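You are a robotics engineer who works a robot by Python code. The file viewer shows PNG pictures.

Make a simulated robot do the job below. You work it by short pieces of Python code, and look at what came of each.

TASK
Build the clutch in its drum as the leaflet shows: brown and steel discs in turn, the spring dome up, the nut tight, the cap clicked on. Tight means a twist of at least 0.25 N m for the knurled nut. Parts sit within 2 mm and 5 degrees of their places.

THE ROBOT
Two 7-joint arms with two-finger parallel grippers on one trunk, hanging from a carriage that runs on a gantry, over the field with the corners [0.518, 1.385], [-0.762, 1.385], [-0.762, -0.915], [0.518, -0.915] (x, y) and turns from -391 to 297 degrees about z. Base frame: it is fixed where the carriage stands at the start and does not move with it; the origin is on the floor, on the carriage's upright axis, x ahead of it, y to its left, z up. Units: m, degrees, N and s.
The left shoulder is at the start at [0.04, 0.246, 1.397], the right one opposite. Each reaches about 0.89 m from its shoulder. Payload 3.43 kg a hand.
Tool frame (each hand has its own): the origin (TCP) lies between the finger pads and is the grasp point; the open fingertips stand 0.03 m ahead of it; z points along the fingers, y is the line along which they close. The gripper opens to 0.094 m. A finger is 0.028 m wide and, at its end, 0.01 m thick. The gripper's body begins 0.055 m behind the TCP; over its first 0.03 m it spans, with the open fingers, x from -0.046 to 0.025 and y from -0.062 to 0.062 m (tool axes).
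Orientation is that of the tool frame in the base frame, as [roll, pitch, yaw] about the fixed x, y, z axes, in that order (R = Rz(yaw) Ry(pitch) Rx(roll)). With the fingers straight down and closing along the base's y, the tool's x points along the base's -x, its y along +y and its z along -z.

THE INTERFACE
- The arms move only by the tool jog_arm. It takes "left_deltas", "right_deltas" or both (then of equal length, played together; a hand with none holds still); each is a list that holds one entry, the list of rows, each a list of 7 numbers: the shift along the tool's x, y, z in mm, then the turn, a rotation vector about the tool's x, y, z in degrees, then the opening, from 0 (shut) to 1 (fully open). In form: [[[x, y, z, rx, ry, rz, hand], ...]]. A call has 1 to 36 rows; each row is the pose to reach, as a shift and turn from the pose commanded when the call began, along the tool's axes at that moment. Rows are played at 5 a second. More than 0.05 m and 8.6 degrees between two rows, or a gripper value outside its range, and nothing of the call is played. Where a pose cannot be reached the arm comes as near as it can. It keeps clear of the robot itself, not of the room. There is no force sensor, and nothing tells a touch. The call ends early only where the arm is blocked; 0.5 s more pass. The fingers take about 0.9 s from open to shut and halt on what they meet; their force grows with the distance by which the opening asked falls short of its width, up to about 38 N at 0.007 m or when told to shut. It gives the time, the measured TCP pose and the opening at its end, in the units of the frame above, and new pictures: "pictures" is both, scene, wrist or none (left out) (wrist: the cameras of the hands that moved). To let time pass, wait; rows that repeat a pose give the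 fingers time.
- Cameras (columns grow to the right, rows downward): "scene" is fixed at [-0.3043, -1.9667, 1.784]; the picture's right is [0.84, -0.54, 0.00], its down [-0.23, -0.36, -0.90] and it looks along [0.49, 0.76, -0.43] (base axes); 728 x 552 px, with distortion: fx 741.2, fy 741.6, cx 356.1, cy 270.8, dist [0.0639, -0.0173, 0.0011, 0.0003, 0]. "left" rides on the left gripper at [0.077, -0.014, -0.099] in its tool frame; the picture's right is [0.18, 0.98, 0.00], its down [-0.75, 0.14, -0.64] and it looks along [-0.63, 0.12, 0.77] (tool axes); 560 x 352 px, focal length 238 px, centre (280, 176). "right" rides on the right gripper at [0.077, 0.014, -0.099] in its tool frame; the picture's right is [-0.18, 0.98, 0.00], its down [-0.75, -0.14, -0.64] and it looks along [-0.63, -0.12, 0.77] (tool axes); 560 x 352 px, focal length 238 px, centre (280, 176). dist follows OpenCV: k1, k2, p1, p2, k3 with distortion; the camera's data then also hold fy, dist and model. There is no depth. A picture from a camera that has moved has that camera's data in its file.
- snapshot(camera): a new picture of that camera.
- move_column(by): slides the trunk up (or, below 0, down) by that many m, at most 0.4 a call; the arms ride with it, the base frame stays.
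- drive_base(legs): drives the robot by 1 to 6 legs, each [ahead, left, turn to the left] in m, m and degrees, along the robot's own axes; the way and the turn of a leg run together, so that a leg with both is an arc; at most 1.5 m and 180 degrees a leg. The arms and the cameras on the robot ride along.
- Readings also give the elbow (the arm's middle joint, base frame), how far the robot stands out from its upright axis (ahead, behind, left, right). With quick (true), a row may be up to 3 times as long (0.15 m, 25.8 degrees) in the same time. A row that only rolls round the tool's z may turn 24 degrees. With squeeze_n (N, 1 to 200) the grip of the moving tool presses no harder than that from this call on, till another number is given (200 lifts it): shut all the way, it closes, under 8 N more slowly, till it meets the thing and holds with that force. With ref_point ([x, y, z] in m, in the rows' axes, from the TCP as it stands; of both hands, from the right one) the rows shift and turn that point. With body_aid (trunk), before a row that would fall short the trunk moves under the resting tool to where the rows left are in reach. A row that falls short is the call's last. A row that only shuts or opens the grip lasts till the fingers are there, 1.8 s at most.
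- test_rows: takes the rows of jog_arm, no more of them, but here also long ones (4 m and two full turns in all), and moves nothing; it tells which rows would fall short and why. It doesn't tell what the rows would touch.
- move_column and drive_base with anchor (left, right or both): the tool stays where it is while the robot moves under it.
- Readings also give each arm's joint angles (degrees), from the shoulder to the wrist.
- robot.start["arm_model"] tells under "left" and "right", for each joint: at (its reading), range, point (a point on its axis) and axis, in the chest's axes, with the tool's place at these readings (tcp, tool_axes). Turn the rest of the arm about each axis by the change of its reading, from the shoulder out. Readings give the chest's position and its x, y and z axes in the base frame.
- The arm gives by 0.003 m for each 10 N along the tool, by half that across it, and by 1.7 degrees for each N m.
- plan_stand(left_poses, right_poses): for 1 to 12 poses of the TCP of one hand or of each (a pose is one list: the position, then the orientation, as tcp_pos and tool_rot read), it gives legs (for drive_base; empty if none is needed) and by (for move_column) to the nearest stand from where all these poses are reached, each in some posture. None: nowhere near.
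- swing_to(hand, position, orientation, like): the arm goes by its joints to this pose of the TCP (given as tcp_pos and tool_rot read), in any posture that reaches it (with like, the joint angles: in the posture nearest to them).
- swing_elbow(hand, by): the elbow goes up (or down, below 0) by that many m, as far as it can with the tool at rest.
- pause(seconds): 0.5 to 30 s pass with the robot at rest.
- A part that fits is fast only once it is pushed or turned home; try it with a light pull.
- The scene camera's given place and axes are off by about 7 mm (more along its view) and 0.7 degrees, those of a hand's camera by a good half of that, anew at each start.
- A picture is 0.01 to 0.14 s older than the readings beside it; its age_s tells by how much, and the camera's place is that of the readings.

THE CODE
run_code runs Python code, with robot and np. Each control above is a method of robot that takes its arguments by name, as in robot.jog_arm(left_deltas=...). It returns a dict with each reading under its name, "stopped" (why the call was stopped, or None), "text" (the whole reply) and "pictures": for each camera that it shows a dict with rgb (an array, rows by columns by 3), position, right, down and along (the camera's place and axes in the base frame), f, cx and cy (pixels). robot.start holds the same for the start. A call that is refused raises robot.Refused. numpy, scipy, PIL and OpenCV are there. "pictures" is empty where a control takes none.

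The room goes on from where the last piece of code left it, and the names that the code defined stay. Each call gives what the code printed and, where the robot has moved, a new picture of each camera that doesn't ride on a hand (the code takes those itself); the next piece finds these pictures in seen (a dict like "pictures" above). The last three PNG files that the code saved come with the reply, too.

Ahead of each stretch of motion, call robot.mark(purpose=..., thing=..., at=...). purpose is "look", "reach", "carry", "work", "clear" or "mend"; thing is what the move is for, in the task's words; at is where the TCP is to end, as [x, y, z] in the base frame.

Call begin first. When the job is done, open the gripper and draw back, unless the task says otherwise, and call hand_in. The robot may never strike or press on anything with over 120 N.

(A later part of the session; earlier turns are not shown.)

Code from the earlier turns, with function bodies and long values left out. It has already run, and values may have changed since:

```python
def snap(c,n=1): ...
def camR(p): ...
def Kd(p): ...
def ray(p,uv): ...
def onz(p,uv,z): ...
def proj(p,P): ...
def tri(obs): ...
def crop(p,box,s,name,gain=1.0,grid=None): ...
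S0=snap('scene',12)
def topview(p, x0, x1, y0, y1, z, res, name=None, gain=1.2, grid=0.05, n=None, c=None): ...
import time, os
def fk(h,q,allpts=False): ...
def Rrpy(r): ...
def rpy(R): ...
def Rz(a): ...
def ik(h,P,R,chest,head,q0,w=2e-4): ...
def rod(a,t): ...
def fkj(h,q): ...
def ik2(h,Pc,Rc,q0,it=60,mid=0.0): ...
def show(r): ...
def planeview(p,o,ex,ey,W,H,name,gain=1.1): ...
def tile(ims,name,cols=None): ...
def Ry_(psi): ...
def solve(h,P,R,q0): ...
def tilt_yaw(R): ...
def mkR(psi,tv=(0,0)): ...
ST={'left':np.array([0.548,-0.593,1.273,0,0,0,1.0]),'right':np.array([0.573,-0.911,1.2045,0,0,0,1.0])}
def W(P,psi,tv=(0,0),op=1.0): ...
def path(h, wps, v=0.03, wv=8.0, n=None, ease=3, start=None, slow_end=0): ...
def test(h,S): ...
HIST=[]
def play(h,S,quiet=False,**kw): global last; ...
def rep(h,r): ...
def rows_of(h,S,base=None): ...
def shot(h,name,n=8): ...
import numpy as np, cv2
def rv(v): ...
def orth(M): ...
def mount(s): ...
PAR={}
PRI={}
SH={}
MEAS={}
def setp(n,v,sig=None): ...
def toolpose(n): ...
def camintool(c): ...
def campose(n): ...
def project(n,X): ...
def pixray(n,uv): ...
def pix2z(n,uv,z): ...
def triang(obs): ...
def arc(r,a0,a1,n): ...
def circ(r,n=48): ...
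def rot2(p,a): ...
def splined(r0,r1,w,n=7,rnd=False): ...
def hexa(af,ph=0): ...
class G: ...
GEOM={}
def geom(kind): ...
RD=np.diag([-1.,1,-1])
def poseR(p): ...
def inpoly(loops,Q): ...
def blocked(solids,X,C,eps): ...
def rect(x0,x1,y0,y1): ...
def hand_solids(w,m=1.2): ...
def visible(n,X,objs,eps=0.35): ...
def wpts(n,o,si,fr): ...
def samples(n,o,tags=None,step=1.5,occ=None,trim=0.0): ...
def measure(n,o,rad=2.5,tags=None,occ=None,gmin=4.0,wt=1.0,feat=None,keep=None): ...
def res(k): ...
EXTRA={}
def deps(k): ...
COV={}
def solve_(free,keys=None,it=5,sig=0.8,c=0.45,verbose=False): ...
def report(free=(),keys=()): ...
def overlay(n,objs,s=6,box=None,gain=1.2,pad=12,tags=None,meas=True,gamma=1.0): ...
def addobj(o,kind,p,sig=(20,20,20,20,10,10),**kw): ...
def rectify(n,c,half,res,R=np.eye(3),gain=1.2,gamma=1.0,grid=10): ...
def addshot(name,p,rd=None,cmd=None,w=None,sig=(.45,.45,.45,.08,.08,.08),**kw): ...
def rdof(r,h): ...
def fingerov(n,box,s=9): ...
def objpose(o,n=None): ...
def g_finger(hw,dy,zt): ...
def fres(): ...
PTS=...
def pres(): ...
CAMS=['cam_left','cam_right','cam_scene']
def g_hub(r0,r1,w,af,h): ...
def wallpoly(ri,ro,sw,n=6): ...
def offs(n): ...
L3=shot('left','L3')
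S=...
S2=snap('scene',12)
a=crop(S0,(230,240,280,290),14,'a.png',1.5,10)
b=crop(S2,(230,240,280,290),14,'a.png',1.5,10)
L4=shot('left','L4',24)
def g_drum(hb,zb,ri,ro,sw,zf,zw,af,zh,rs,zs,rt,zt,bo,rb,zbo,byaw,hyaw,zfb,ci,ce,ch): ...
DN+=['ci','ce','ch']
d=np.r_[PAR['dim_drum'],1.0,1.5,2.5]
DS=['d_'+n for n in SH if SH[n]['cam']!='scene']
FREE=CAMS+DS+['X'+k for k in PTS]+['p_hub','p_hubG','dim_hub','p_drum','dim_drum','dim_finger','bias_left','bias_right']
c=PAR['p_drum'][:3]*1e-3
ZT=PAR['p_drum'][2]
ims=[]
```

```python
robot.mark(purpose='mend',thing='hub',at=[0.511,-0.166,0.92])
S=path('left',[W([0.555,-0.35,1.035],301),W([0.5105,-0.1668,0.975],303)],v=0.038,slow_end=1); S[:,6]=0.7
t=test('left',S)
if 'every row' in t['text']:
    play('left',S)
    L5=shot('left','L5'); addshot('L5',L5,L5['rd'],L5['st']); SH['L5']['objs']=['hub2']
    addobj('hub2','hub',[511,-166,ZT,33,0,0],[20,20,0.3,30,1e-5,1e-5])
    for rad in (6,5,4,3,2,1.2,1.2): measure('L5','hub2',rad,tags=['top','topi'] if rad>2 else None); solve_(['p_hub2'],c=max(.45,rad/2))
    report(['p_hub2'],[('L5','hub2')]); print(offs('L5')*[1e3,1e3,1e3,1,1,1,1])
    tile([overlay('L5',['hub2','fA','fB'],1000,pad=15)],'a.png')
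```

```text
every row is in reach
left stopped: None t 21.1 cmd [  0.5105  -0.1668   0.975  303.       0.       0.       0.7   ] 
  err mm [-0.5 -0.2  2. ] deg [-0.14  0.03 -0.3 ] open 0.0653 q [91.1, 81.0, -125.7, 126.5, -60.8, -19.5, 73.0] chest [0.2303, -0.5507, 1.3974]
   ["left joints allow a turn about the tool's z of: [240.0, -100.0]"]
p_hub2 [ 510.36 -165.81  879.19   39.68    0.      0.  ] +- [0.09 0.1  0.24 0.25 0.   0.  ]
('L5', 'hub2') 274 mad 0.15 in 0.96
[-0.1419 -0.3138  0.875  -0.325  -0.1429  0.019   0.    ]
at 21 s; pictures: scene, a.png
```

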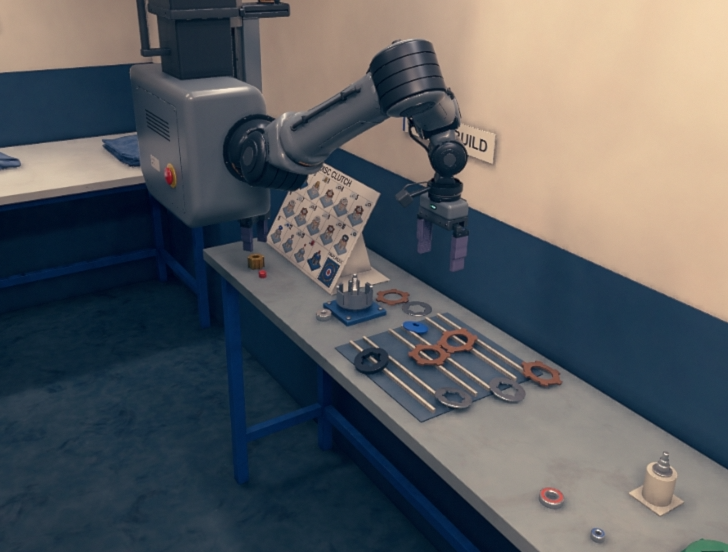

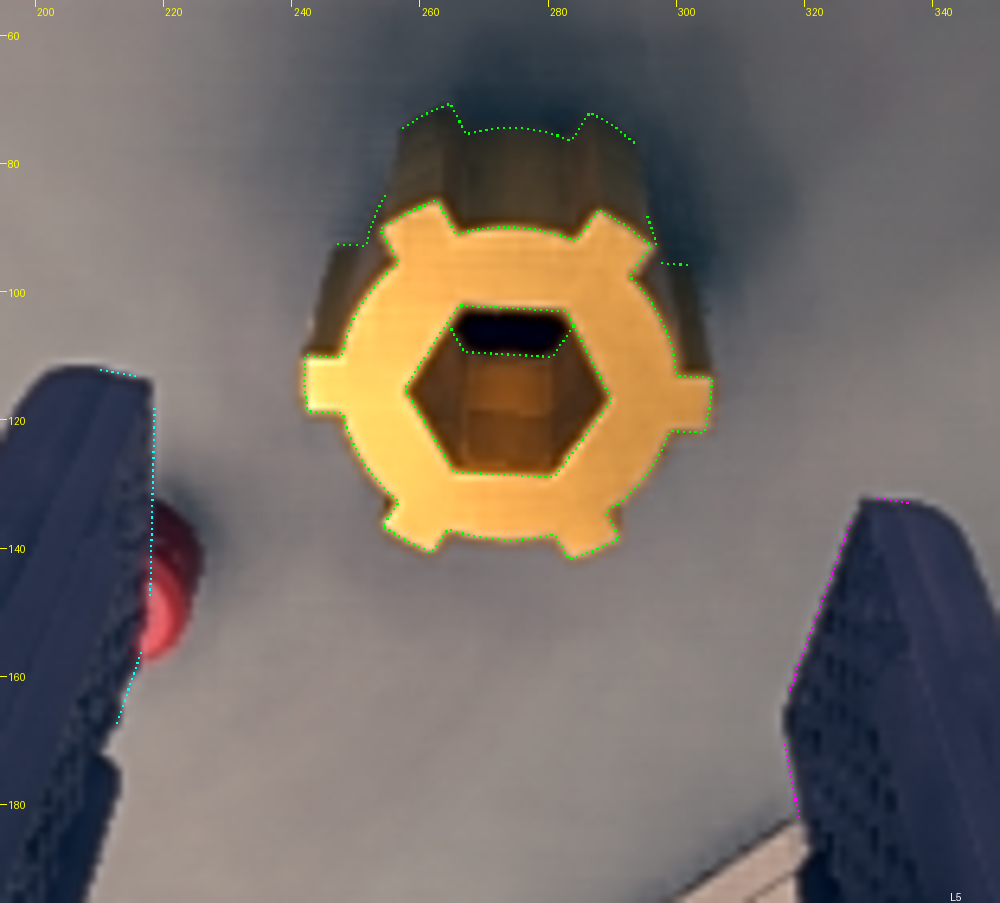

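```python
g=W([0.51036,-0.1658,0.9205],309.7,op=0.7)-offs('L5')*[1,1,0.5,1,0,0,0]
a=g.copy();a[2]+=0.03
S=path('left',[a,g],v=0.016,slow_end=1); S[:,6]=0.7
c=g.copy();c[6]=0
play('left',np.vstack([S,c,c,c]))
L6=shot('left','L6'); addshot('L6',L6,L6['rd'],L6['st']); SH['L6']['objs']=['hub2']
tile([overlay('L6',['hub2','fA','fB'],1100,pad=15,gain=1.8)],'a.png')
```

```text
left stopped: None t 24.1 cmd [  0.5105  -0.1655   0.9201 310.025    0.       0.       0.    ] 
  err mm [ 2.  -0.5  1.7] deg [-0.22 -0.05 -0.23] open 0.0474 q [81.5, 76.1, -125.5, 119.5, -51.0, -21.6, 76.2] chest [0.2306, -0.5508, 1.3944]
   ["left joints allow a turn about the tool's z of: [250.0, -90.0]"]
at 24 s; pictures: scene, a.png
```

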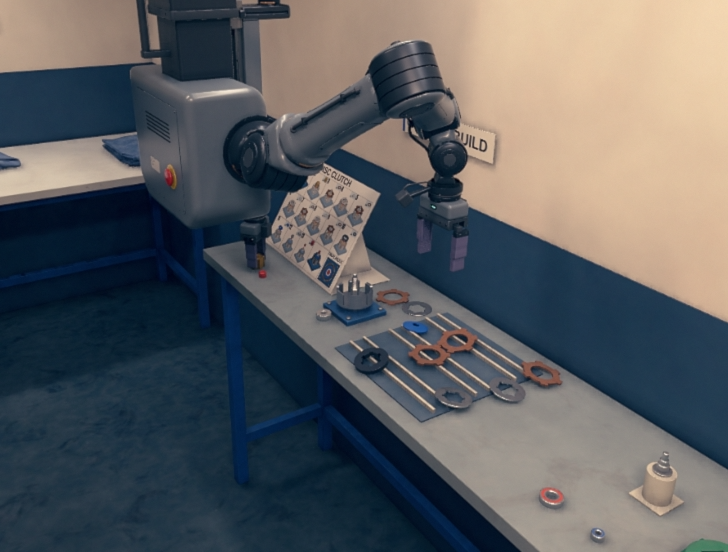

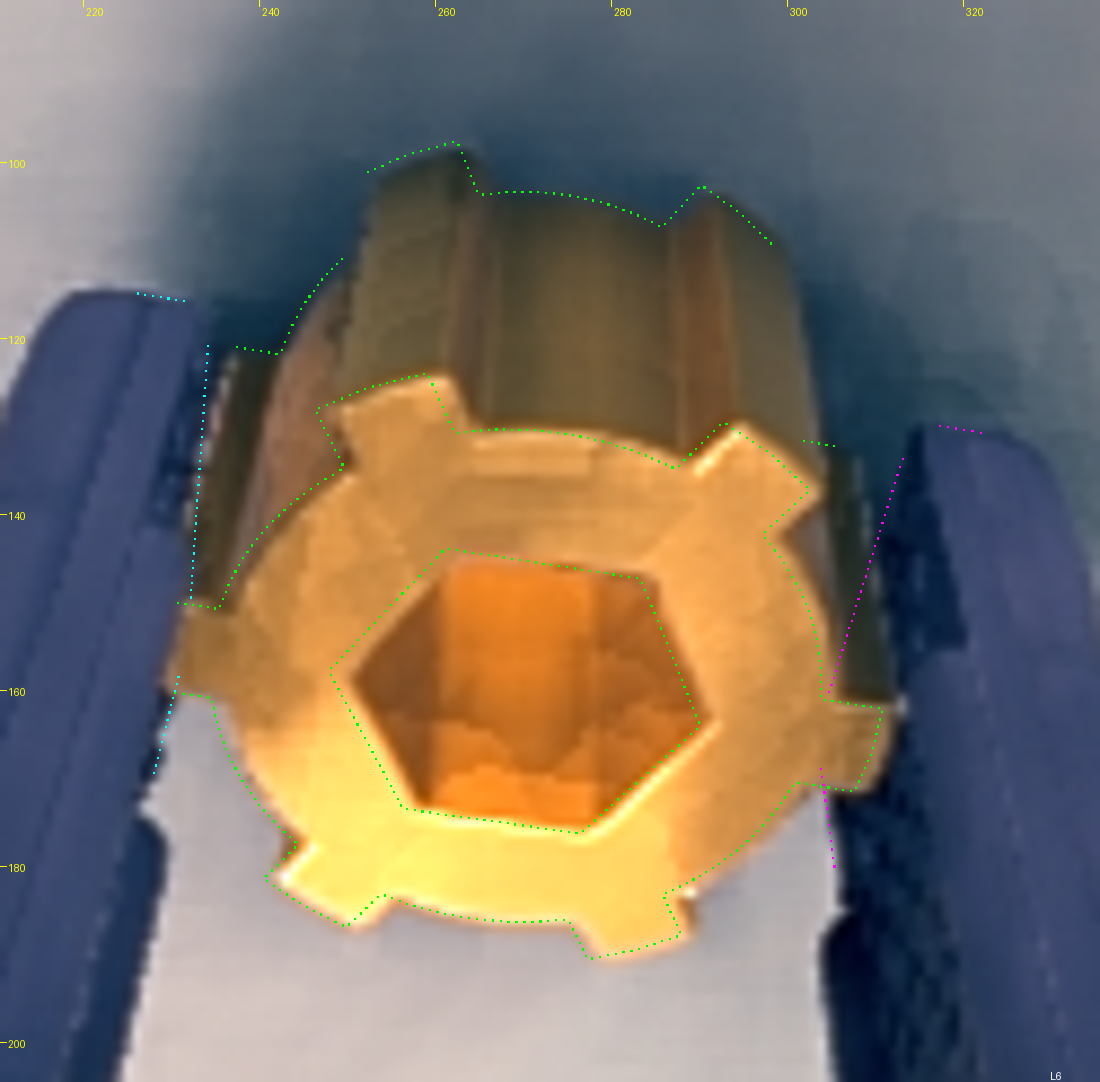

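```python
def fit_held(n,o,kind,p0,h,rads=(3,2,1.5,1.2,1.2),sig=(3,3,3,4,3,3),**kw):
    addobj(o,kind,p0,sig,held=h)
    for rad in rads: measure(n,o,rad,occ=[],**kw); solve_(['p_'+o],keys=[(n,o)],c=max(.45,rad/3))
    report(['p_'+o],[(n,o)]); return PAR['p_'+o].copy()
SH['L6']['objs']=[]
p6=fit_held('L6','hubH6','hub',[0,0,-41,30,0,0],'left')
robot.mark(purpose='carry',thing='hub',at=[0.6083,-0.5444,0.96])
g=ST['left'].copy(); g[2]+=0.012
play('left',path('left',[g],n=4,ease=2))
L7=shot('left','L7'); addshot('L7',L7,L7['rd'],L7['st'])
p7=fit_held('L7','hubH7','hub',p6,'left')
tile([overlay('L7',['hubH7','fA','fB'],1000,pad=15,gain=1.8)],'a.png')
```

```text
p_hubH6 [ -0.84  -0.27 -42.04  29.6   -0.27  -0.06] +- [0.23 0.16 0.24 0.23 0.29 0.22]
('L6', 'hubH6') 290 mad 0.21 in 0.93
left stopped: None t 25.2 cmd [  0.5105  -0.1655   0.9321 310.025    0.       0.       0.    ] 
  err mm [ 0.9 -1.   0.2] deg [-0.22 -0.05 -0.23] open 0.0474 q [82.7, 77.5, -124.6, 121.1, -53.3, -21.4, 76.8] chest [0.2305, -0.5508, 1.3944]
   ["left joints allow a turn about the tool's z of: [250.0, -90.0]"]
p_hubH7 [ -0.74  -0.26 -42.14  29.6   -0.29  -0.1 ] +- [0.21 0.16 0.23 0.23 0.29 0.21]
('L7', 'hubH7') 293 mad 0.19 in 0.92
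at 25 s; pictures: scene, a.png
```

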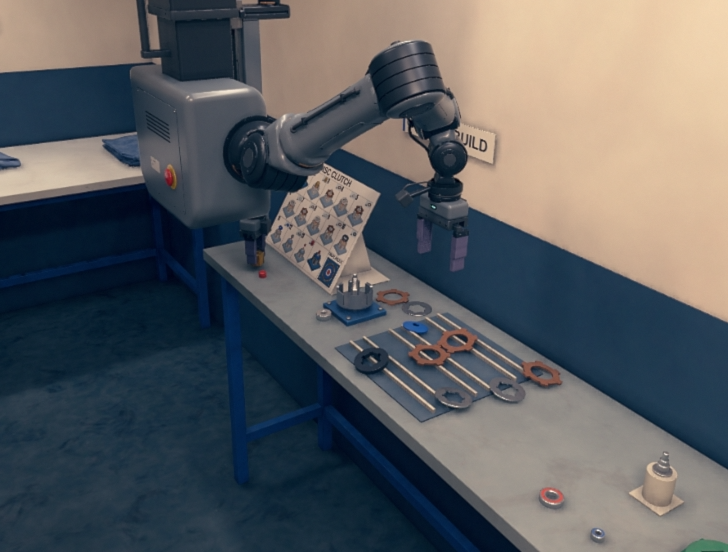

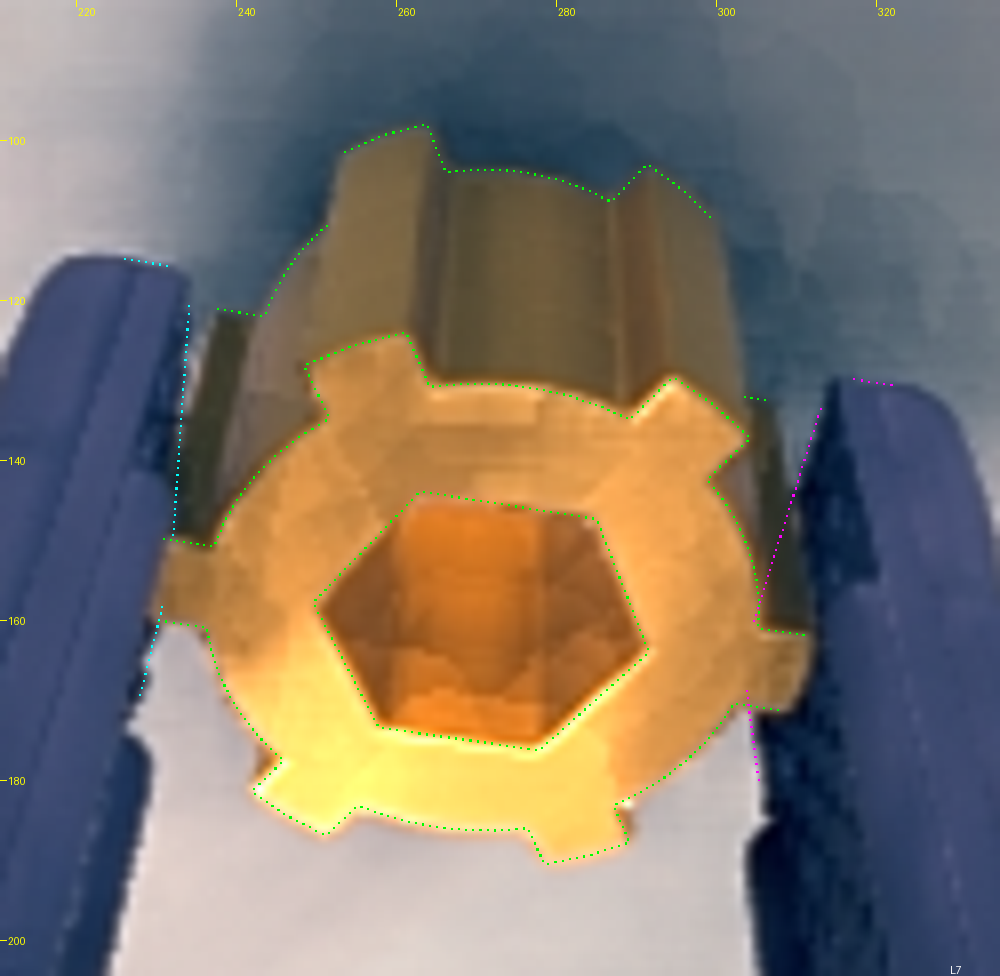

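```python
def tool_for(ph,Pw,yaw,tv=(0,0),op=0):
    # tool state that puts the held thing (pose ph in hand) at Pw (mm), yaw, tilt
    Ro=poseR([0,0,0,yaw,tv[0],tv[1]]); M=Ro@poseR(ph).T; P=np.array(Pw)*1e-3-M@(ph[:3]*1e-3)
    t,ps=tilt_yaw(M@RD); ps=ps+360*np.round((yaw-ph[3]-ps)/360)
    return np.r_[P,ps,t,op]
DR=PAR['p_drum'].copy()
g=tool_for(p7,[DR[0],DR[1],ZT+104.6+7],330)-offs('L4'); print(g)
S=path('left',[W([0.513,-0.19,0.985],309,op=0),W([0.555,-0.36,1.035],305,op=0),g],v=0.032,slow_end=2); S[:,6]=0
t=test('left',S)
if 'every row' in t['text']:
    play('left',S)
    L8=shot('left','L8'); addshot('L8',L8,L8['rd'],L8['st'])
    p8=fit_held('L8','hubH8','hub',p7,'left'); SH['L8']['objs']=['hubH8','drum']
    for rad in (3,2,1.5,1.2): measure('L8','drum',rad,gmin=3); solve_(['d_L8'],keys=[('L8','drum')])
    report(['d_L8'],[('L8','drum')])
    R,P=objpose('hubH8','L8'); print('hub rel drum',P*1e3-PAR['p_drum'][:3],tilt_yaw(R@RD))
    tile([overlay('L8',['drum','hubH8'],1100,pad=8,gain=1.5)],'a.png')
```

```text
[  0.609   -0.5447   1.0334 300.5282   0.1918  -0.1214   0.    ]
every row is in reach
left stopped: None t 29.3 cmd [  0.609   -0.5447   1.0334 300.5282   0.1918  -0.1214   0.    ] 
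  err mm [ 0.6 -2.1  0.7] deg [ 0.2   0.24 -0.13] open 0.0474 q [92.9, 9.0, -110.7, 105.1, -69.9, -2.4, 125.7] chest [0.2323, -0.5509, 1.3949]
   ["left joints allow a turn about the tool's z of: [310.0, -50.0]"]
p_hubH8 [ -1.02  -0.16 -41.88  29.62  -0.17   0.34] +- [0.19 0.15 0.23 0.24 0.26 0.21]
('L8', 'hubH8') 290 mad 0.27 in 0.84
d_L8 [ 0.09  0.29  0.17  0.01 -0.06 -0.02] +- [0.11 0.11 0.17 0.05 0.05 0.05]
('L8', 'drum') 840 mad 0.15 in 0.91
hub rel drum [  0.7413   0.0032 112.5605] (array([0.5159, 0.314 ]), np.float64(-29.995637620309772))
at 29 s; pictures: scene, a.png
```

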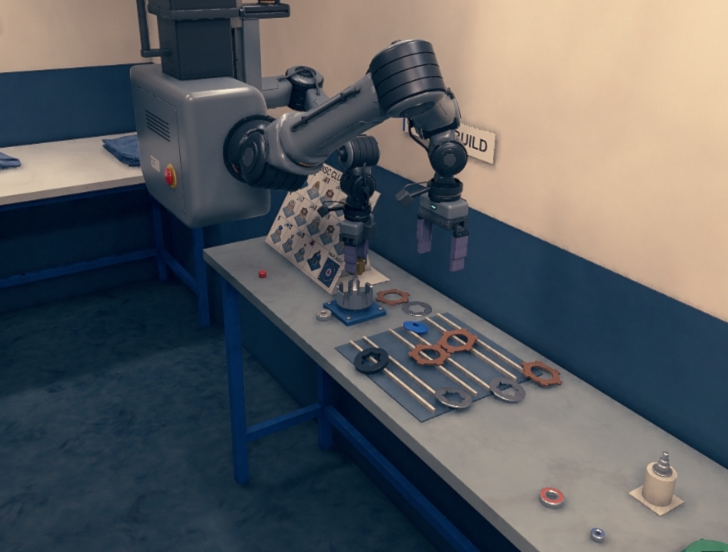

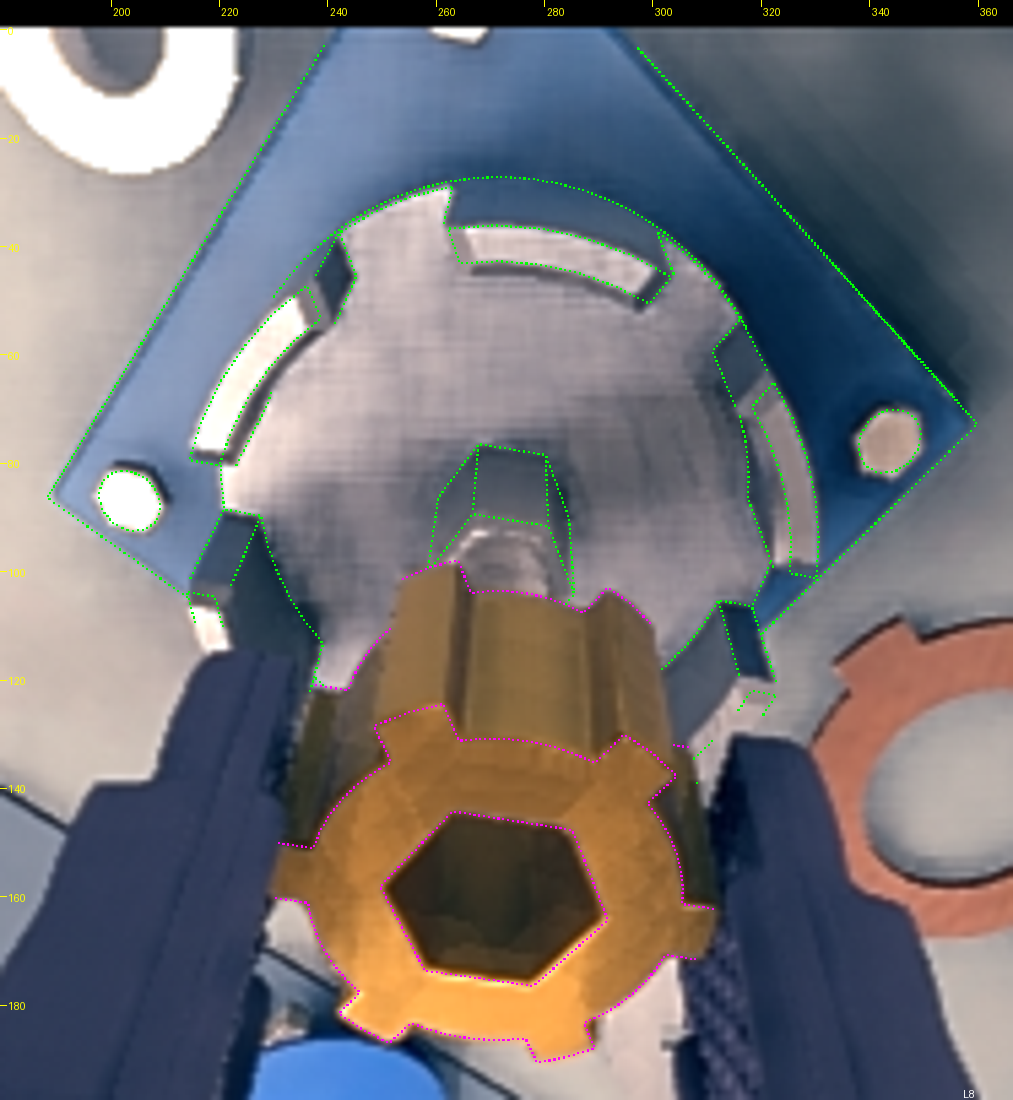

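```python
def on_tool_x(n,uv,x=0.0137):
    C,v=pixray(n,uv); R,P=toolpose(n); c=R.T@(C-P); d=R.T@v; X=c+d*(x-c[0])/d[0]; return np.array([abs(X[1])-SH[n]['w']/2,X[2]])*1e3
for uv in [(235.5,116),(228,114.2),(221,114.6),(217,118),(213,128),(210.5,137.5),(208,139.3),(201,139.5),(313,129.6),(322,130),(327,133),(331,143),(334,156),(337,159),(344,161),(349,170)]:
    print(uv,on_tool_x('L3',uv).round(1))
for uv in [(171,135),(165,142),(150,166),(130,198)]: print(uv,on_tool_x('L2',uv).round(1))
```

```text
(235.5, 116) [ 1.  30.3]
(228, 114.2) [ 5.4 31. ]
(221, 114.6) [ 9.1 29.1]
(217, 118) [10.4 24.4]
(213, 128) [10.3 13.2]
(210.5, 137.5) [9.7 4. ]
(208, 139.3) [10.5  2.1]
(201, 139.5) [13.5  1.1]
(313, 129.6) [ 0.6 29.3]
(322, 130) [ 6.4 30.7]
(327, 133) [ 9.1 28. ]
(331, 143) [ 9.7 17.1]
(334, 156) [9.  4.3]
(337, 159) [10.2  2. ]
(344, 161) [13.8  1.1]
(349, 170) [14.8 -6.1]
(171, 135) [14.1  1. ]
(165, 142) [14.6 -5.2]
(150, 166) [ 14.2 -22.7]
(130, 198) [ 13.9 -40.3]
at 29 s; pictures: none, as the robot has not moved
```

```python
g=ST['left'].copy(); g[0]-=0.0007; g[4:6]=[-0.1,-0.2]; g[2]-=0.0545
a=g.copy(); a[2]=ST['left'][2]-0.008
b=g.copy(); b[2]+=0.014
S=path('left',[a,b,g],v=0.009,slow_end=3); S[:,6]=0
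play('left',S)
L9=shot('left','L9'); addshot('L9',L9,L9['rd'],L9['st'])
p9=fit_held('L9','hubH9','hub',p8,'left'); SH['L9']['objs']=['hubH9','drum']
for rad in (3,2,1.5,1.2): measure('L9','drum',rad,gmin=3); solve_(['d_L9'],keys=[('L9','drum')])
report(['d_L9'],[('L9','drum')])
R,P=objpose('hubH9','L9'); print('hub rel drum',P*1e3-PAR['p_drum'][:3],tilt_yaw(R@RD))
tile([overlay('L9',['drum','hubH9'],1100,pad=8,gain=1.5)],'a.png')
```

```text
left stopped: None t 31.7 cmd [  0.6083  -0.5447   0.9789 300.5282  -0.1     -0.2      0.    ] 
  err mm [ 0.2 -0.7  0.8] deg [-0.01 -0.21 -0.13] open 0.0474 q [87.0, 7.7, -115.1, 100.3, -65.3, -7.8, 122.2] chest [0.2307, -0.5512, 1.3986]
   ["left joints allow a turn about the tool's z of: [310.0, -50.0]"]
p_hubH9 [ -1.02  -0.31 -41.66  29.59  -0.43  -0.02] +- [0.2  0.16 0.25 0.24 0.29 0.21]
('L9', 'hubH9') 287 mad 0.27 in 0.83
d_L9 [ 0.14  0.62 -0.25  0.03 -0.   -0.07] +- [0.05 0.06 0.1  0.04 0.04 0.04]
('L9', 'drum') 947 mad 0.17 in 0.89
hub rel drum [-0.414   0.6932 57.6095] (array([-0.2779, -0.0351]), np.float64(-30.038469378627926))
at 32 s; pictures: scene, a.png
```

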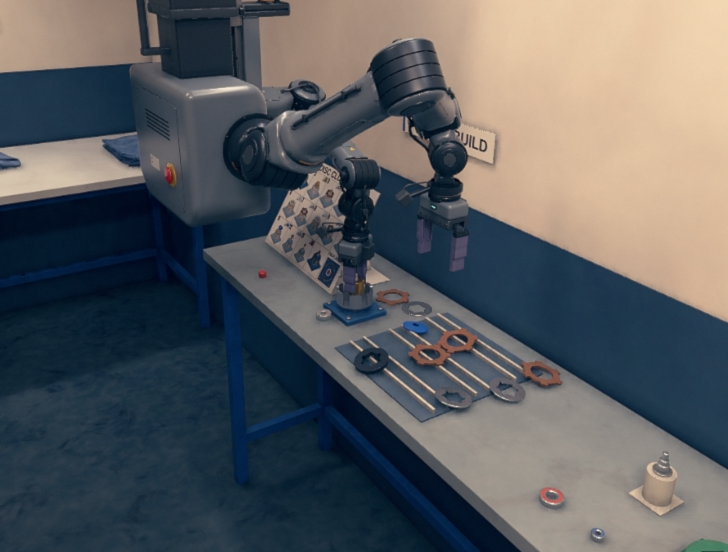

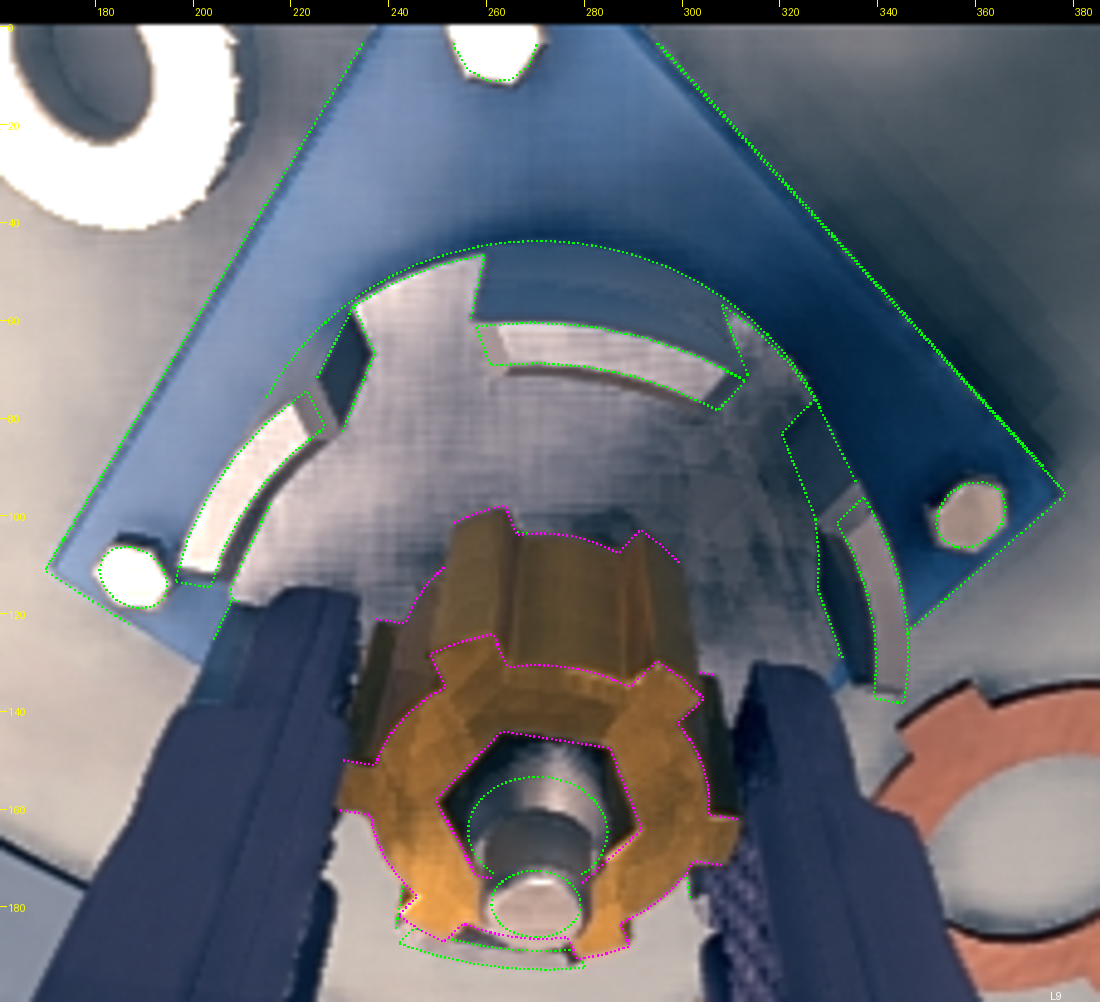

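```python
g=ST['left'].copy(); g[2]-=0.0225; g[1]-=0.0003
S=path('left',[g],v=0.007,slow_end=2); S[:,6]=0
play('left',S)
L10=shot('left','L10'); addshot('L10',L10,L10['rd'],L10['st'])
p10=fit_held('L10','hubH10','hub',p9,'left'); SH['L10']['objs']=['hubH10','drum']
for rad in (3,2,1.5,1.2): measure('L10','drum',rad,gmin=3); solve_(['d_L10'],keys=[('L10','drum')])
R,P=objpose('hubH10','L10'); rel=P*1e3-PAR['p_drum'][:3]; print('hub rel drum',rel,tilt_yaw(R@RD))
if rel[2]<37:
    robot.mark(purpose='clear',thing='hub',at=[0.54,-0.378,1.05])
    o=ST['left'].copy(); o[6]=0.56
    u1=o.copy();u1[2]+=0.04; u2=o.copy();u2[2]+=0.075;u2[:2]+=[-0.004,0.01]
    d=np.array([0.608-0.54,-0.544+0.378]);d/=np.linalg.norm(d)
    park=W([0.54,-0.378,1.05],298,tv=25*np.array([d[1],-d[0]]))
    print(mkR(park[3],park[4:6])[:,2])
    S=path('left',[u1,u2,park],v=0.025,wv=6,start=o); S[:,6]=np.where(S[:,2]>o[2]+0.05,1,0.56)
    S=np.vstack([o,o,S]); t=test('left',S)
```

```text
left stopped: None t 33.4 cmd [  0.6083  -0.545    0.9564 300.5282  -0.1     -0.2      0.    ] 
  err mm [ 1.5 -1.4  1.2] deg [-0.01 -0.21 -0.13] open 0.0474 q [84.6, 6.9, -116.4, 97.8, -63.8, -9.2, 120.5] chest [0.2308, -0.5511, 1.3986]
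   ["left joints allow a turn about the tool's z of: [310.0, -60.0]"]
p_hubH10 [ -1.13  -0.28 -41.39  29.6   -0.41  -0.17] +- [0.19 0.17 0.26 0.25 0.3  0.21]
('L10', 'hubH10') 266 mad 0.28 in 0.81
hub rel drum [-0.515   0.3484 36.5723] (array([-0.3641, -0.1208]), np.float64(-30.032965789551877))
[ 0.1602 -0.3911 -0.9063]
every row is in reach
at 33 s; pictures: scene
```

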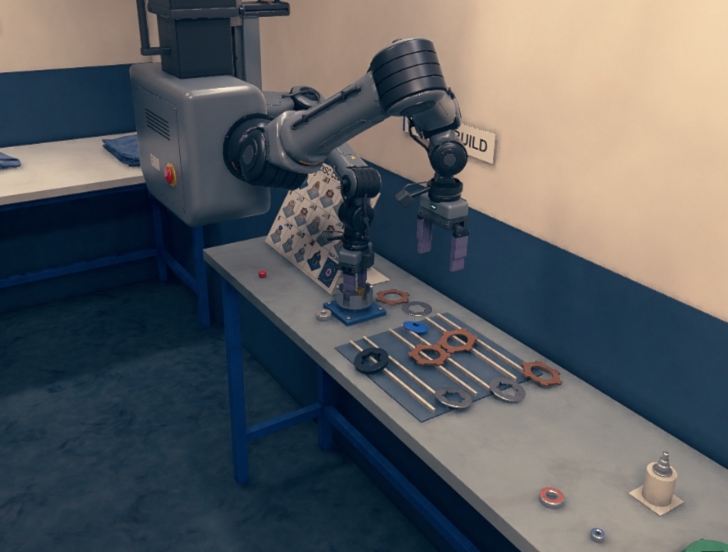

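```python
play('left',S)
L11=shot('left','L11',16); addshot('L11',L11,L11['rd'],L11['st'])
addobj('hubD','hub',[0,0,35.5,30,0,0],[.5,.5,2,3,.3,.3],on='drum'); SH['L11']['objs']=['hubD','drum']
for rad in (3,2,1.5,1.2):
    measure('L11','drum',rad,gmin=3); measure('L11','hubD',rad); solve_(['d_L11','p_hubD'],keys=[('L11','drum'),('L11','hubD')])
report(['d_L11','p_hubD'],[('L11','drum'),('L11','hubD')])
tile([overlay('L11',['drum','hubD'],1000,pad=8,gain=1.3)],'a.png'); crop(L11,(0,0,560,260),2.8,'b.png',1.3,20)
```

```text
left stopped: None t 37.7 cmd [  0.54    -0.378    1.05   298.     -23.1342  -9.4767   1.    ] 
  err mm [ 0.6 -0.5  0.3] deg [-0.    0.14  0.06] open 0.094 q [90.0, 65.2, -117.1, 140.0, -45.3, -20.0, 90.4] chest [0.232, -0.5507, 1.3962]
   ["left joints allow a turn about the tool's z of: [260.0, -80.0]"]
d_L11 [-0.19  0.79  0.22  0.04  0.04  0.01] +- [0.24 0.26 0.26 0.06 0.06 0.06]
p_hubD [-0.2   0.02 34.71 30.3  -0.1  -0.07] +- [0.33 0.46 0.36 1.2  0.28 0.28]
('L11', 'drum') 670 mad 0.17 in 0.92
('L11', 'hubD') 79 mad 0.23 in 0.92
at 38 s; pictures: scene, a.png, b.png
```

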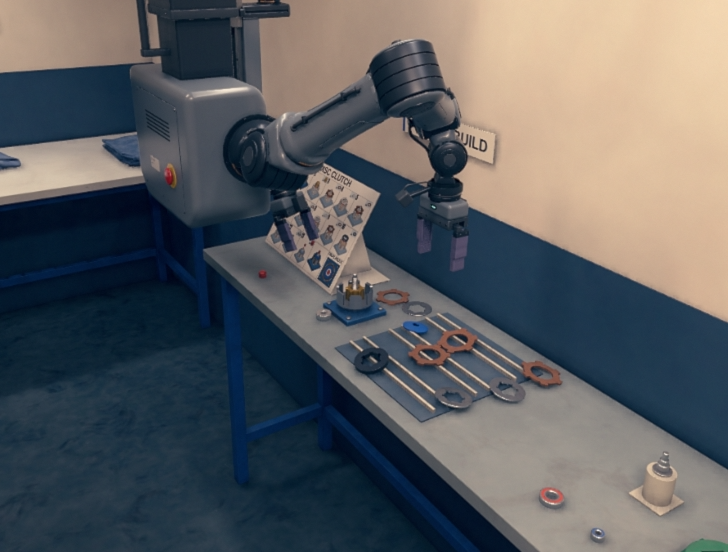

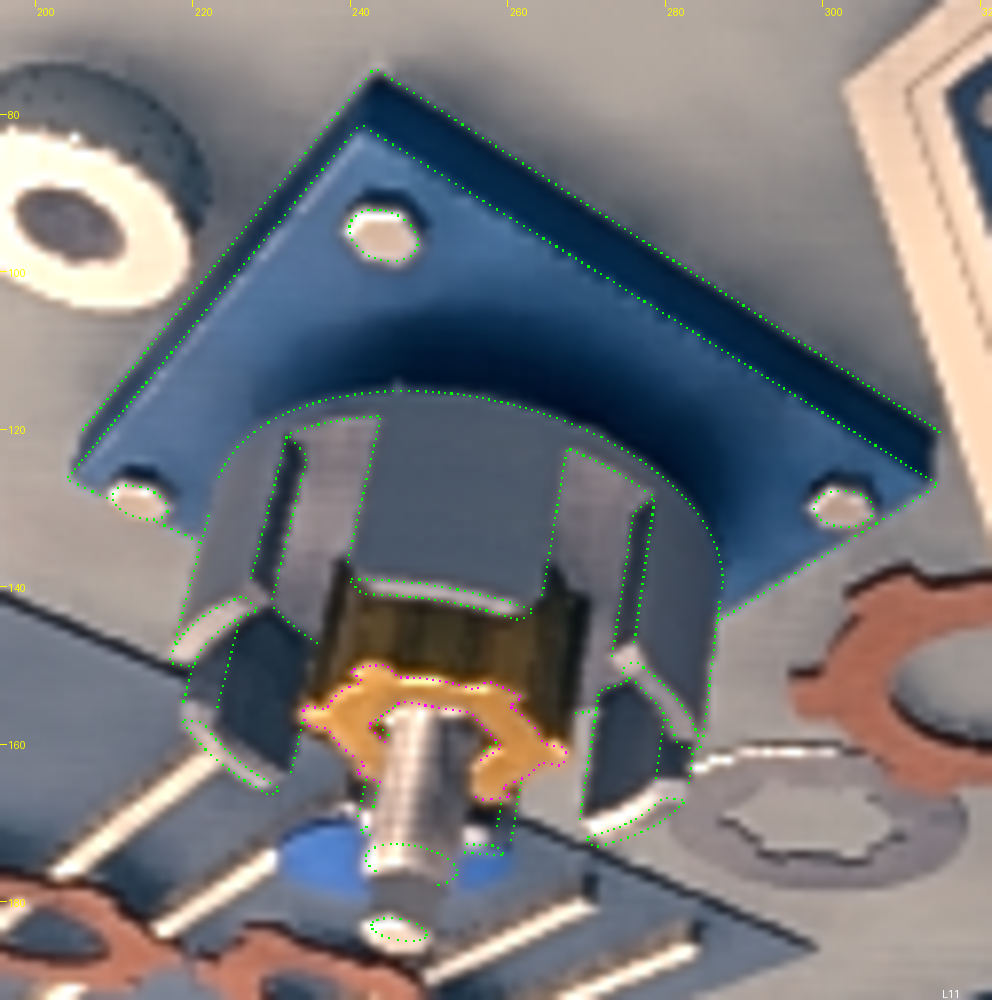

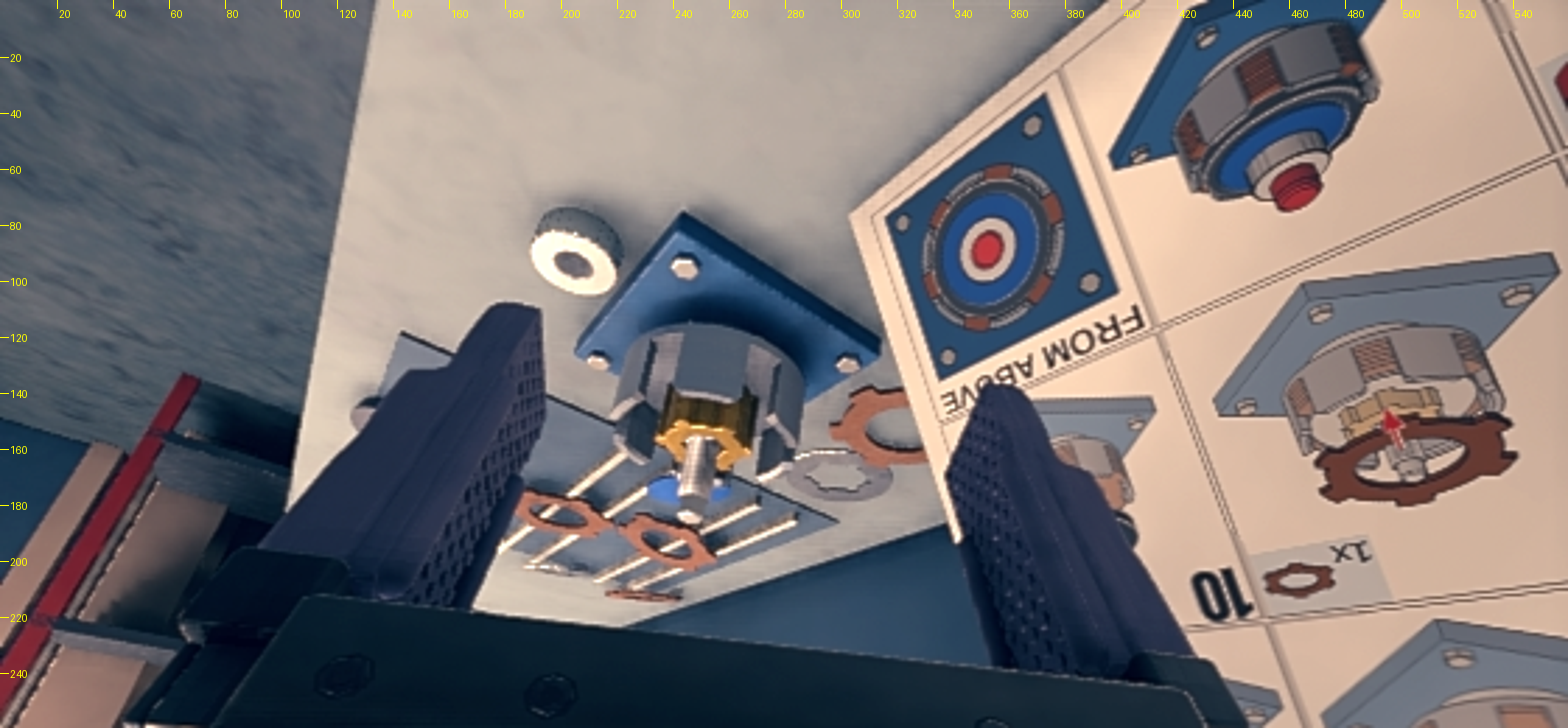

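```python
def g_brown(r0,r1,w,ri,t):
    g=G(); o=splined(r0,r1,w,rnd=True); i=circ(ri,36)
    g.loop(o,t,'top'); g.loop(i,t,'topi'); g.loop(o,0,'bot'); g.loop(i,0,'boti'); g.solid([o,i],0,t); return g
def g_steel(R,r0,r1,w,t):
    g=G(); o=circ(R,60); i=splined(r0,r1,w,n=5,rnd=True)
    g.loop(o,t,'top'); g.loop(i,t,'topi'); g.loop(o,0,'bot'); g.loop(i,0,'boti'); g.solid([o,i],0,t); return g
def g_spring(R,ri,t,h):
    g=G(); o=circ(R,48); i=circ(ri,20); g.loop(o,t,'top'); g.loop(o,0,'bot'); g.loop(i,h,'topi'); g.solid([o,i],0,t); return g
def g_nut(R,ri,h):
    g=G(); o=circ(R,40); i=circ(ri,20); g.loop(o,h,'top'); g.loop(o,0,'bot'); g.loop(i,h,'topi'); g.solid([o,i],0,h); return g
GEOM.update(brown=g_brown,steel=g_steel,plate=g_steel,spring=g_spring,nut=g_nut)
setp('dim_brown',[40,46,16,25,3.5],[2,2,2,2,1]); setp('dim_steel',[39.5,20,24,8.5,2.5],[2,2,2,2,1]); setp('dim_plate',[39.5,20,24,8.5,6],[2,2,2,2,2])
setp('dim_spring',[32,9,2,7],[3,2,1,3]); setp('dim_nut',[19,8.5,14],[2,2,3])
C0={'b1':[('S0',(392.7,296.5)),('L1',(287,130.5)),('R1',(503.5,96))],
'b2':[('S0',(429,354)),('L1',(137,53.5)),('R1',(332.5,66))],
'b3':[('S0',(457,340.5)),('L1',(155,104))],
'b4':[('S0',(542,373)),('L1',(65,120)),('R1',(250.5,163))],
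's1':[('S0',(416.5,308.5)),('L1',(250,131)),('R1',(449.5,112))],
's2':[('S0',(453,397)),('R1',(230.5,47.5))],
's3':[('S0',(507,389.5)),('L1',(42.5,70)),('R1',(233.5,120))],
'pl':[('S0',(371,359)),('R0',(94,163))],
'sp':[('S0',(415,326.5)),('L1',(209.5,95)),('R1',(408,85.5))],
'nut':[('S0',(323.5,312.5)),('L1',(312.3,24.5)),('L11',(204.5,94))]}
for k,o in C0.items(): print(k,triang(o))
CC={k:triang(o)[0] for k,o in C0.items()}
tile([rectify(n,CC[k],60,0.4,gain=1.3) for k,n in [('b1','L9'),('b2','L1'),('b2','R1'),('b3','L1'),('b4','R1'),('s1','L4'),('s2','R1'),('s3','R1'),('pl','R0'),('sp','R1'),('sp','L1'),('nut','L1')]],'a.png',4)
```

```text
b1 (array([ 0.7359, -0.5336,  0.8817]), [array([-0.5, -0.1]), array([ 0.1, -0.2]), array([-0.9,  0.9])])
b2 (array([ 0.6234, -0.8354,  0.8954]), [array([-0.8,  0.1]), array([-0. ,  0.5]), array([-0.5,  0.7])])
b3 (array([ 0.7197, -0.8195,  0.8926]), [array([-0.6,  0.4]), array([-0.3,  0.7])])
b4 (array([ 0.7943, -1.0194,  0.8877]), [array([-0.8,  0.3]), array([0.6, 0.2]), array([-0.7,  0.8])])
s1 (array([ 0.7534, -0.6177,  0.8783]), [array([-0.2, -0. ]), array([ 0.1, -0.6]), array([-0.3,  1. ])])
s2 (array([ 0.5686, -0.9895,  0.8893]), [array([-0.5,  0.1]), array([-0.2,  0.7])])
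s3 (array([ 0.6891, -1.0239,  0.8852]), [array([-0.2, -0. ]), array([0.3, 0.1]), array([-0.3,  0.1])])
pl (array([ 0.4961, -0.7896,  0.8991]), [array([-0.4,  0.3]), array([0. , 0.5])])
sp (array([ 0.6804, -0.7079,  0.8893]), [array([-0.4,  0.1]), array([-0.1,  0.2]), array([-0.2,  0.2])])
nut (array([ 0.5226, -0.5338,  0.8933]), [array([-0.2,  0. ]), array([-0.1,  0.2]), array([-0. ,  0.1])])
at 38 s; pictures: a.png
```

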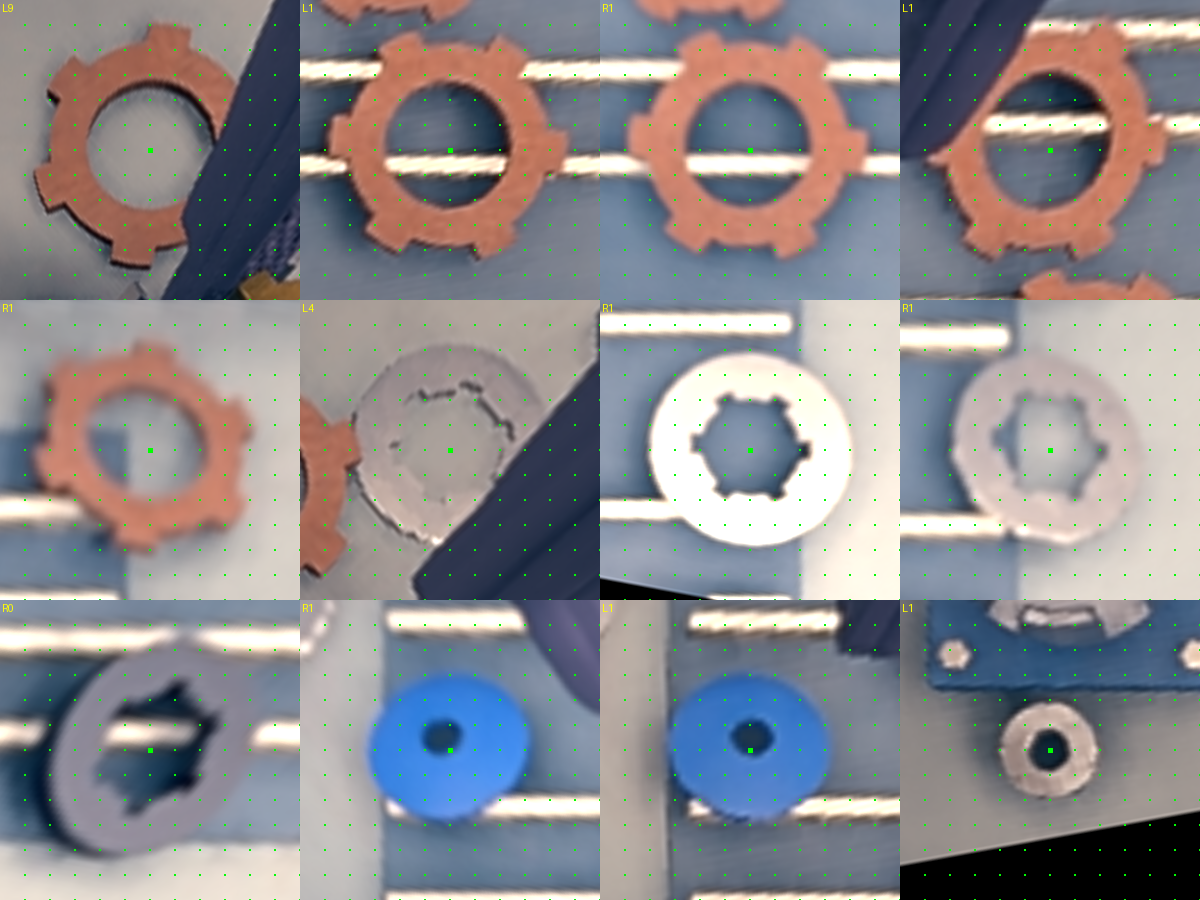

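```python
KIND={'b1':'brown','b2':'brown','b3':'brown','b4':'brown','s1':'steel','s2':'steel','s3':'steel','pl':'plate','sp':'spring','nut':'nut'}
VIEWS={'b1':['S0','L1','R1','L4','L8','L9','L11','L0'],'b2':['S0','L1','R1','R0','L11'],'b3':['S0','L1','R1','L11'],'b4':['S0','L1','R1'],'s1':['S0','L1','R1','L4','L11','L0'],'s2':['S0','R1','R0','L1'],'s3':['S0','L1','R1','R0'],'pl':['S0','R0'],'sp':['S0','L1','R1','L11'],'nut':['S0','L1','L11','L0','L9']}
INIT={'b1':(50,0,0),'b2':(26,0,0),'b3':(32,0,-14),'b4':(0,8,10),'s1':(30,0,0),'s2':(27,10,5),'s3':(20,10,-5),'pl':(40,0,-15),'sp':(0,0,15),'nut':(0,0,0)}
for n in SH: SH[n]['objs']=['drum'] if n in('L0','R0','L11','L4','L8','L9') else []
SH['L11']['objs']=['drum','hubD']
def fitobj(o,views,rads=(3,2.5,2,1.5,1.2),free=None,**kw):
    for rad in rads:
        for n in views: measure(n,o,rad if n!='S0' else min(rad,2),**kw)
        solve_(free or ['p_'+o],keys=[(n,o) for n in views],it=3,c=max(.45,rad/3))
    r=np.concatenate([res((n,o)) for n in views if (n,o) in MEAS]); return (np.abs(r)<.4).mean()
t0=time.time()
for o in KIND:
    T={'brown':3.5,'steel':2.5,'plate':6,'spring':4,'nut':14}[KIND[o]]; best=None; y,tx,ty=INIT[o]
    flat=o in('b1','s1','nut')
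    for dy,dx_,dy_ in ([(0,0,0),(15,0,0),(-15,0,0)] if flat else [(0,0,0),(0,7,0),(0,-7,0),(0,0,7),(0,0,-7),(15,0,0),(-15,0,0)]):
        c=CC[o]*1e3-[0,0,T*.9]
        if flat: c[2]=ZT
        addobj(o,KIND[o],np.r_[c,y+dy,tx+dx_,ty+dy_],[10,10,.3 if flat else 10,30,1e-5 if flat else 20,1e-5 if flat else 20])
        sc=fitobj(o,VIEWS[o],rads=(3,2,1.5,1.2))
        if best is None or sc>best[0]: best=(sc,PAR['p_'+o].copy())
    PAR['p_'+o]=best[1]; sc=fitobj(o,VIEWS[o],rads=(1.5,1.2)); print(o,round(sc,2),PAR['p_'+o].round(1),COV['p_'+o].round(1),round(time.time()-t0))
```

```text
b1 0.52 [ 736.2 -533.3  879.8   51.     0.     0. ] [0.1 0.1 0.1 0.1 0.  0. ] 3
b2 0.58 [ 625.5 -834.5  892.7   26.1   -0.7   -1. ] [0.1 0.1 0.2 0.2 0.3 0.3] 6
b3 0.64 [ 723.1 -817.8  891.1   29.9   -0.4  -12.4] [0.2 0.1 0.2 0.4 0.4 0.4] 9
b4 0.65 [  795.7 -1017.6   886.1    -9.      7.      8.3] [0.2 0.2 0.2 0.5 0.3 0.3] 10
s1 0.56 [ 754.2 -617.6  878.4   40.5    0.     0. ] [0.2 0.1 0.1 0.8 0.  0. ] 12
s2 0.68 [ 568.9 -989.4  889.1   26.4   -0.1    9.6] [0.1 0.1 0.2 0.5 0.3 0.3] 14
s3 0.56 [  689.  -1023.    885.3    27.6     7.7     7.1] [0.2 0.2 0.2 0.9 0.3 0.3] 17
pl 0.62 [ 497.1 -789.7  895.    54.2    0.3  -15.8] [0.2 0.2 0.2 1.2 0.5 0.7] 19
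sp 0.71 [ 681.8 -707.5  888.3  -29.    -0.3   11.3] [0.2 0.2 0.3 7.1 0.5 0.5] 21
nut 0.66 [ 522.6 -533.6  879.3   14.2    0.     0. ] [0.1 0.1 0.1 3.9 0.  0. ] 23
at 38 s; pictures: none, as the robot has not moved
```

```python
for k in [k for k in MEAS if k[1].startswith('hubH')]: MEAS.pop(k)
DS=['d_'+n for n in SH if SH[n]['cam']!='scene' and n not in('L6','L7')]
EXTRA['tab']=(lambda:np.array([(PAR['p_'+o][2]-PAR['p_drum'][2])/0.1 for o in ('hub','hubG','hub2','b1','s1','nut')]),['p_'+o for o in ('hub','hubG','hub2','b1','s1','nut','drum')])
for o in ('b1','s1','nut','hub2'): PRI['p_'+o][1][2]=10
FREE=CAMS+DS+['X'+k for k in PTS]+['p_hub','p_hubG','p_hub2','p_hubD','dim_hub','p_drum','dim_drum','dim_finger','bias_left','bias_right']+['p_'+o for o in KIND]+['dim_'+k for k in ('brown','steel','plate','spring','nut')]
for it in range(3):
    for o in KIND:
        for n in VIEWS[o]: measure(n,o,1.3,wt=.7)
    solve_(FREE,it=2)
report(CAMS+['p_drum','bias_left','bias_right']+['p_'+o for o in KIND]+['dim_'+k for k in ('hub','brown','steel','plate','spring','nut')]); print({k:float(v) for k,v in zip(DN,PAR['dim_drum'].round(1))})
tile([overlay(n,[k],380,pad=4,gain=1.2) for k,n in [('b1','L9'),('b2','L1'),('b2','S0'),('b3','L1'),('b3','S0'),('b4','R1'),('b4','S0'),('s1','L11'),('s2','R1'),('s2','S0'),('s3','R1'),('s3','L1'),('pl','R0'),('pl','S0'),('sp','R1'),('sp','S0')]],'a.png',4)
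```

```text
cam_left [ 2.82  3.79  1.69 -0.38 -0.16  0.08] +- [0.25 0.14 0.37 0.04 0.05 0.06]
cam_right [-2.68 -0.02  0.83  0.09  0.02 -0.13] +- [0.31 0.22 0.39 0.07 0.09 0.07]
cam_scene [-2.48 -0.9  -4.47  0.18  0.03 -0.52] +- [2.79 3.01 2.82 0.09 0.09 0.08]
p_drum [ 608.05 -544.53  879.81    0.03    0.      0.  ] +- [0.24 0.24 0.44 0.08 0.   0.  ]
bias_left [0.03] +- [0.02]
bias_right [0.05] +- [0.03]
p_b1 [ 736.08 -533.77  879.86   51.05    0.      0.  ] +- [0.34 0.3  0.45 0.17 0.   0.  ]
p_b2 [ 625.44 -834.4   892.53   26.08   -0.06    0.25] +- [0.38 0.36 0.53 0.29 0.37 0.41]
p_b3 [ 723.03 -817.52  891.28   30.     -0.04  -11.28] +- [0.46 0.4  0.57 0.47 0.5  0.52]
p_b4 [  795.84 -1017.31   885.8     -8.74     7.21     9.18] +- [0.69 0.61 0.73 0.59 0.4  0.37]
p_s1 [ 754.03 -618.    879.78   39.69    0.      0.  ] +- [0.41 0.35 0.45 1.1  0.   0.  ]
p_s2 [ 569.15 -989.55  890.06   26.16    0.15    8.61] +- [0.45 0.49 0.62 0.67 0.45 0.51]
p_s3 [  689.48 -1023.22   886.37    26.94     7.2      6.47] +- [0.56 0.58 0.67 1.14 0.38 0.45]
p_pl [ 497.88 -789.09  892.72   54.11    0.38  -15.36] +- [0.52 0.54 0.78 1.69 0.65 0.93]
p_sp [ 681.54 -707.59  889.68  -19.98    0.1    10.84] +- [ 0.44  0.38  0.75 12.61  0.78  0.84]
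p_nut [ 522.46 -533.56  879.78   11.61    0.      0.  ] +- [0.26 0.29 0.45 5.36 0.   0.  ]
dim_hub [19.24 23.2   6.96 20.3  32.49] +- [0.07 0.08 0.11 0.11 0.22]
dim_brown [40.32 47.53 16.91 25.56  3.68] +- [0.09 0.11 0.2  0.08 0.16]
dim_steel [39.61 20.13 24.38  8.31  0.62] +- [0.11 0.16 0.2  0.39 0.2 ]
dim_plate [39.76 20.12 24.18  8.48  8.66] +- [0.31 0.44 0.56 1.08 0.66]
dim_spring [31.77  7.93  1.03  5.83] +- [0.26 0.35 0.54 0.7 ]
dim_nut [18.98  8.97 14.59] +- [0.1  0.15 0.3 ]
{'hb': 59.8, 'zb': 11.3, 'ri': 40.8, 'ro': 46.8, 'sw': 18.1, 'zf': 34.6, 'zw': 66.6, 'af': 19.0, 'zh': 65.8, 'rs': 8.0, 'zs': 92.1, 'rt': 4.8, 'zt': 104.4, 'bo': 48.0, 'rb': 5.5, 'zbo': 17.3, 'byaw': 0.1, 'hyaw': 30.6, 'zfb': 29.7, 'ci': 1.8, 'ce': 0.7, 'ch': 2.5}
at 38 s; pictures: a.png
```

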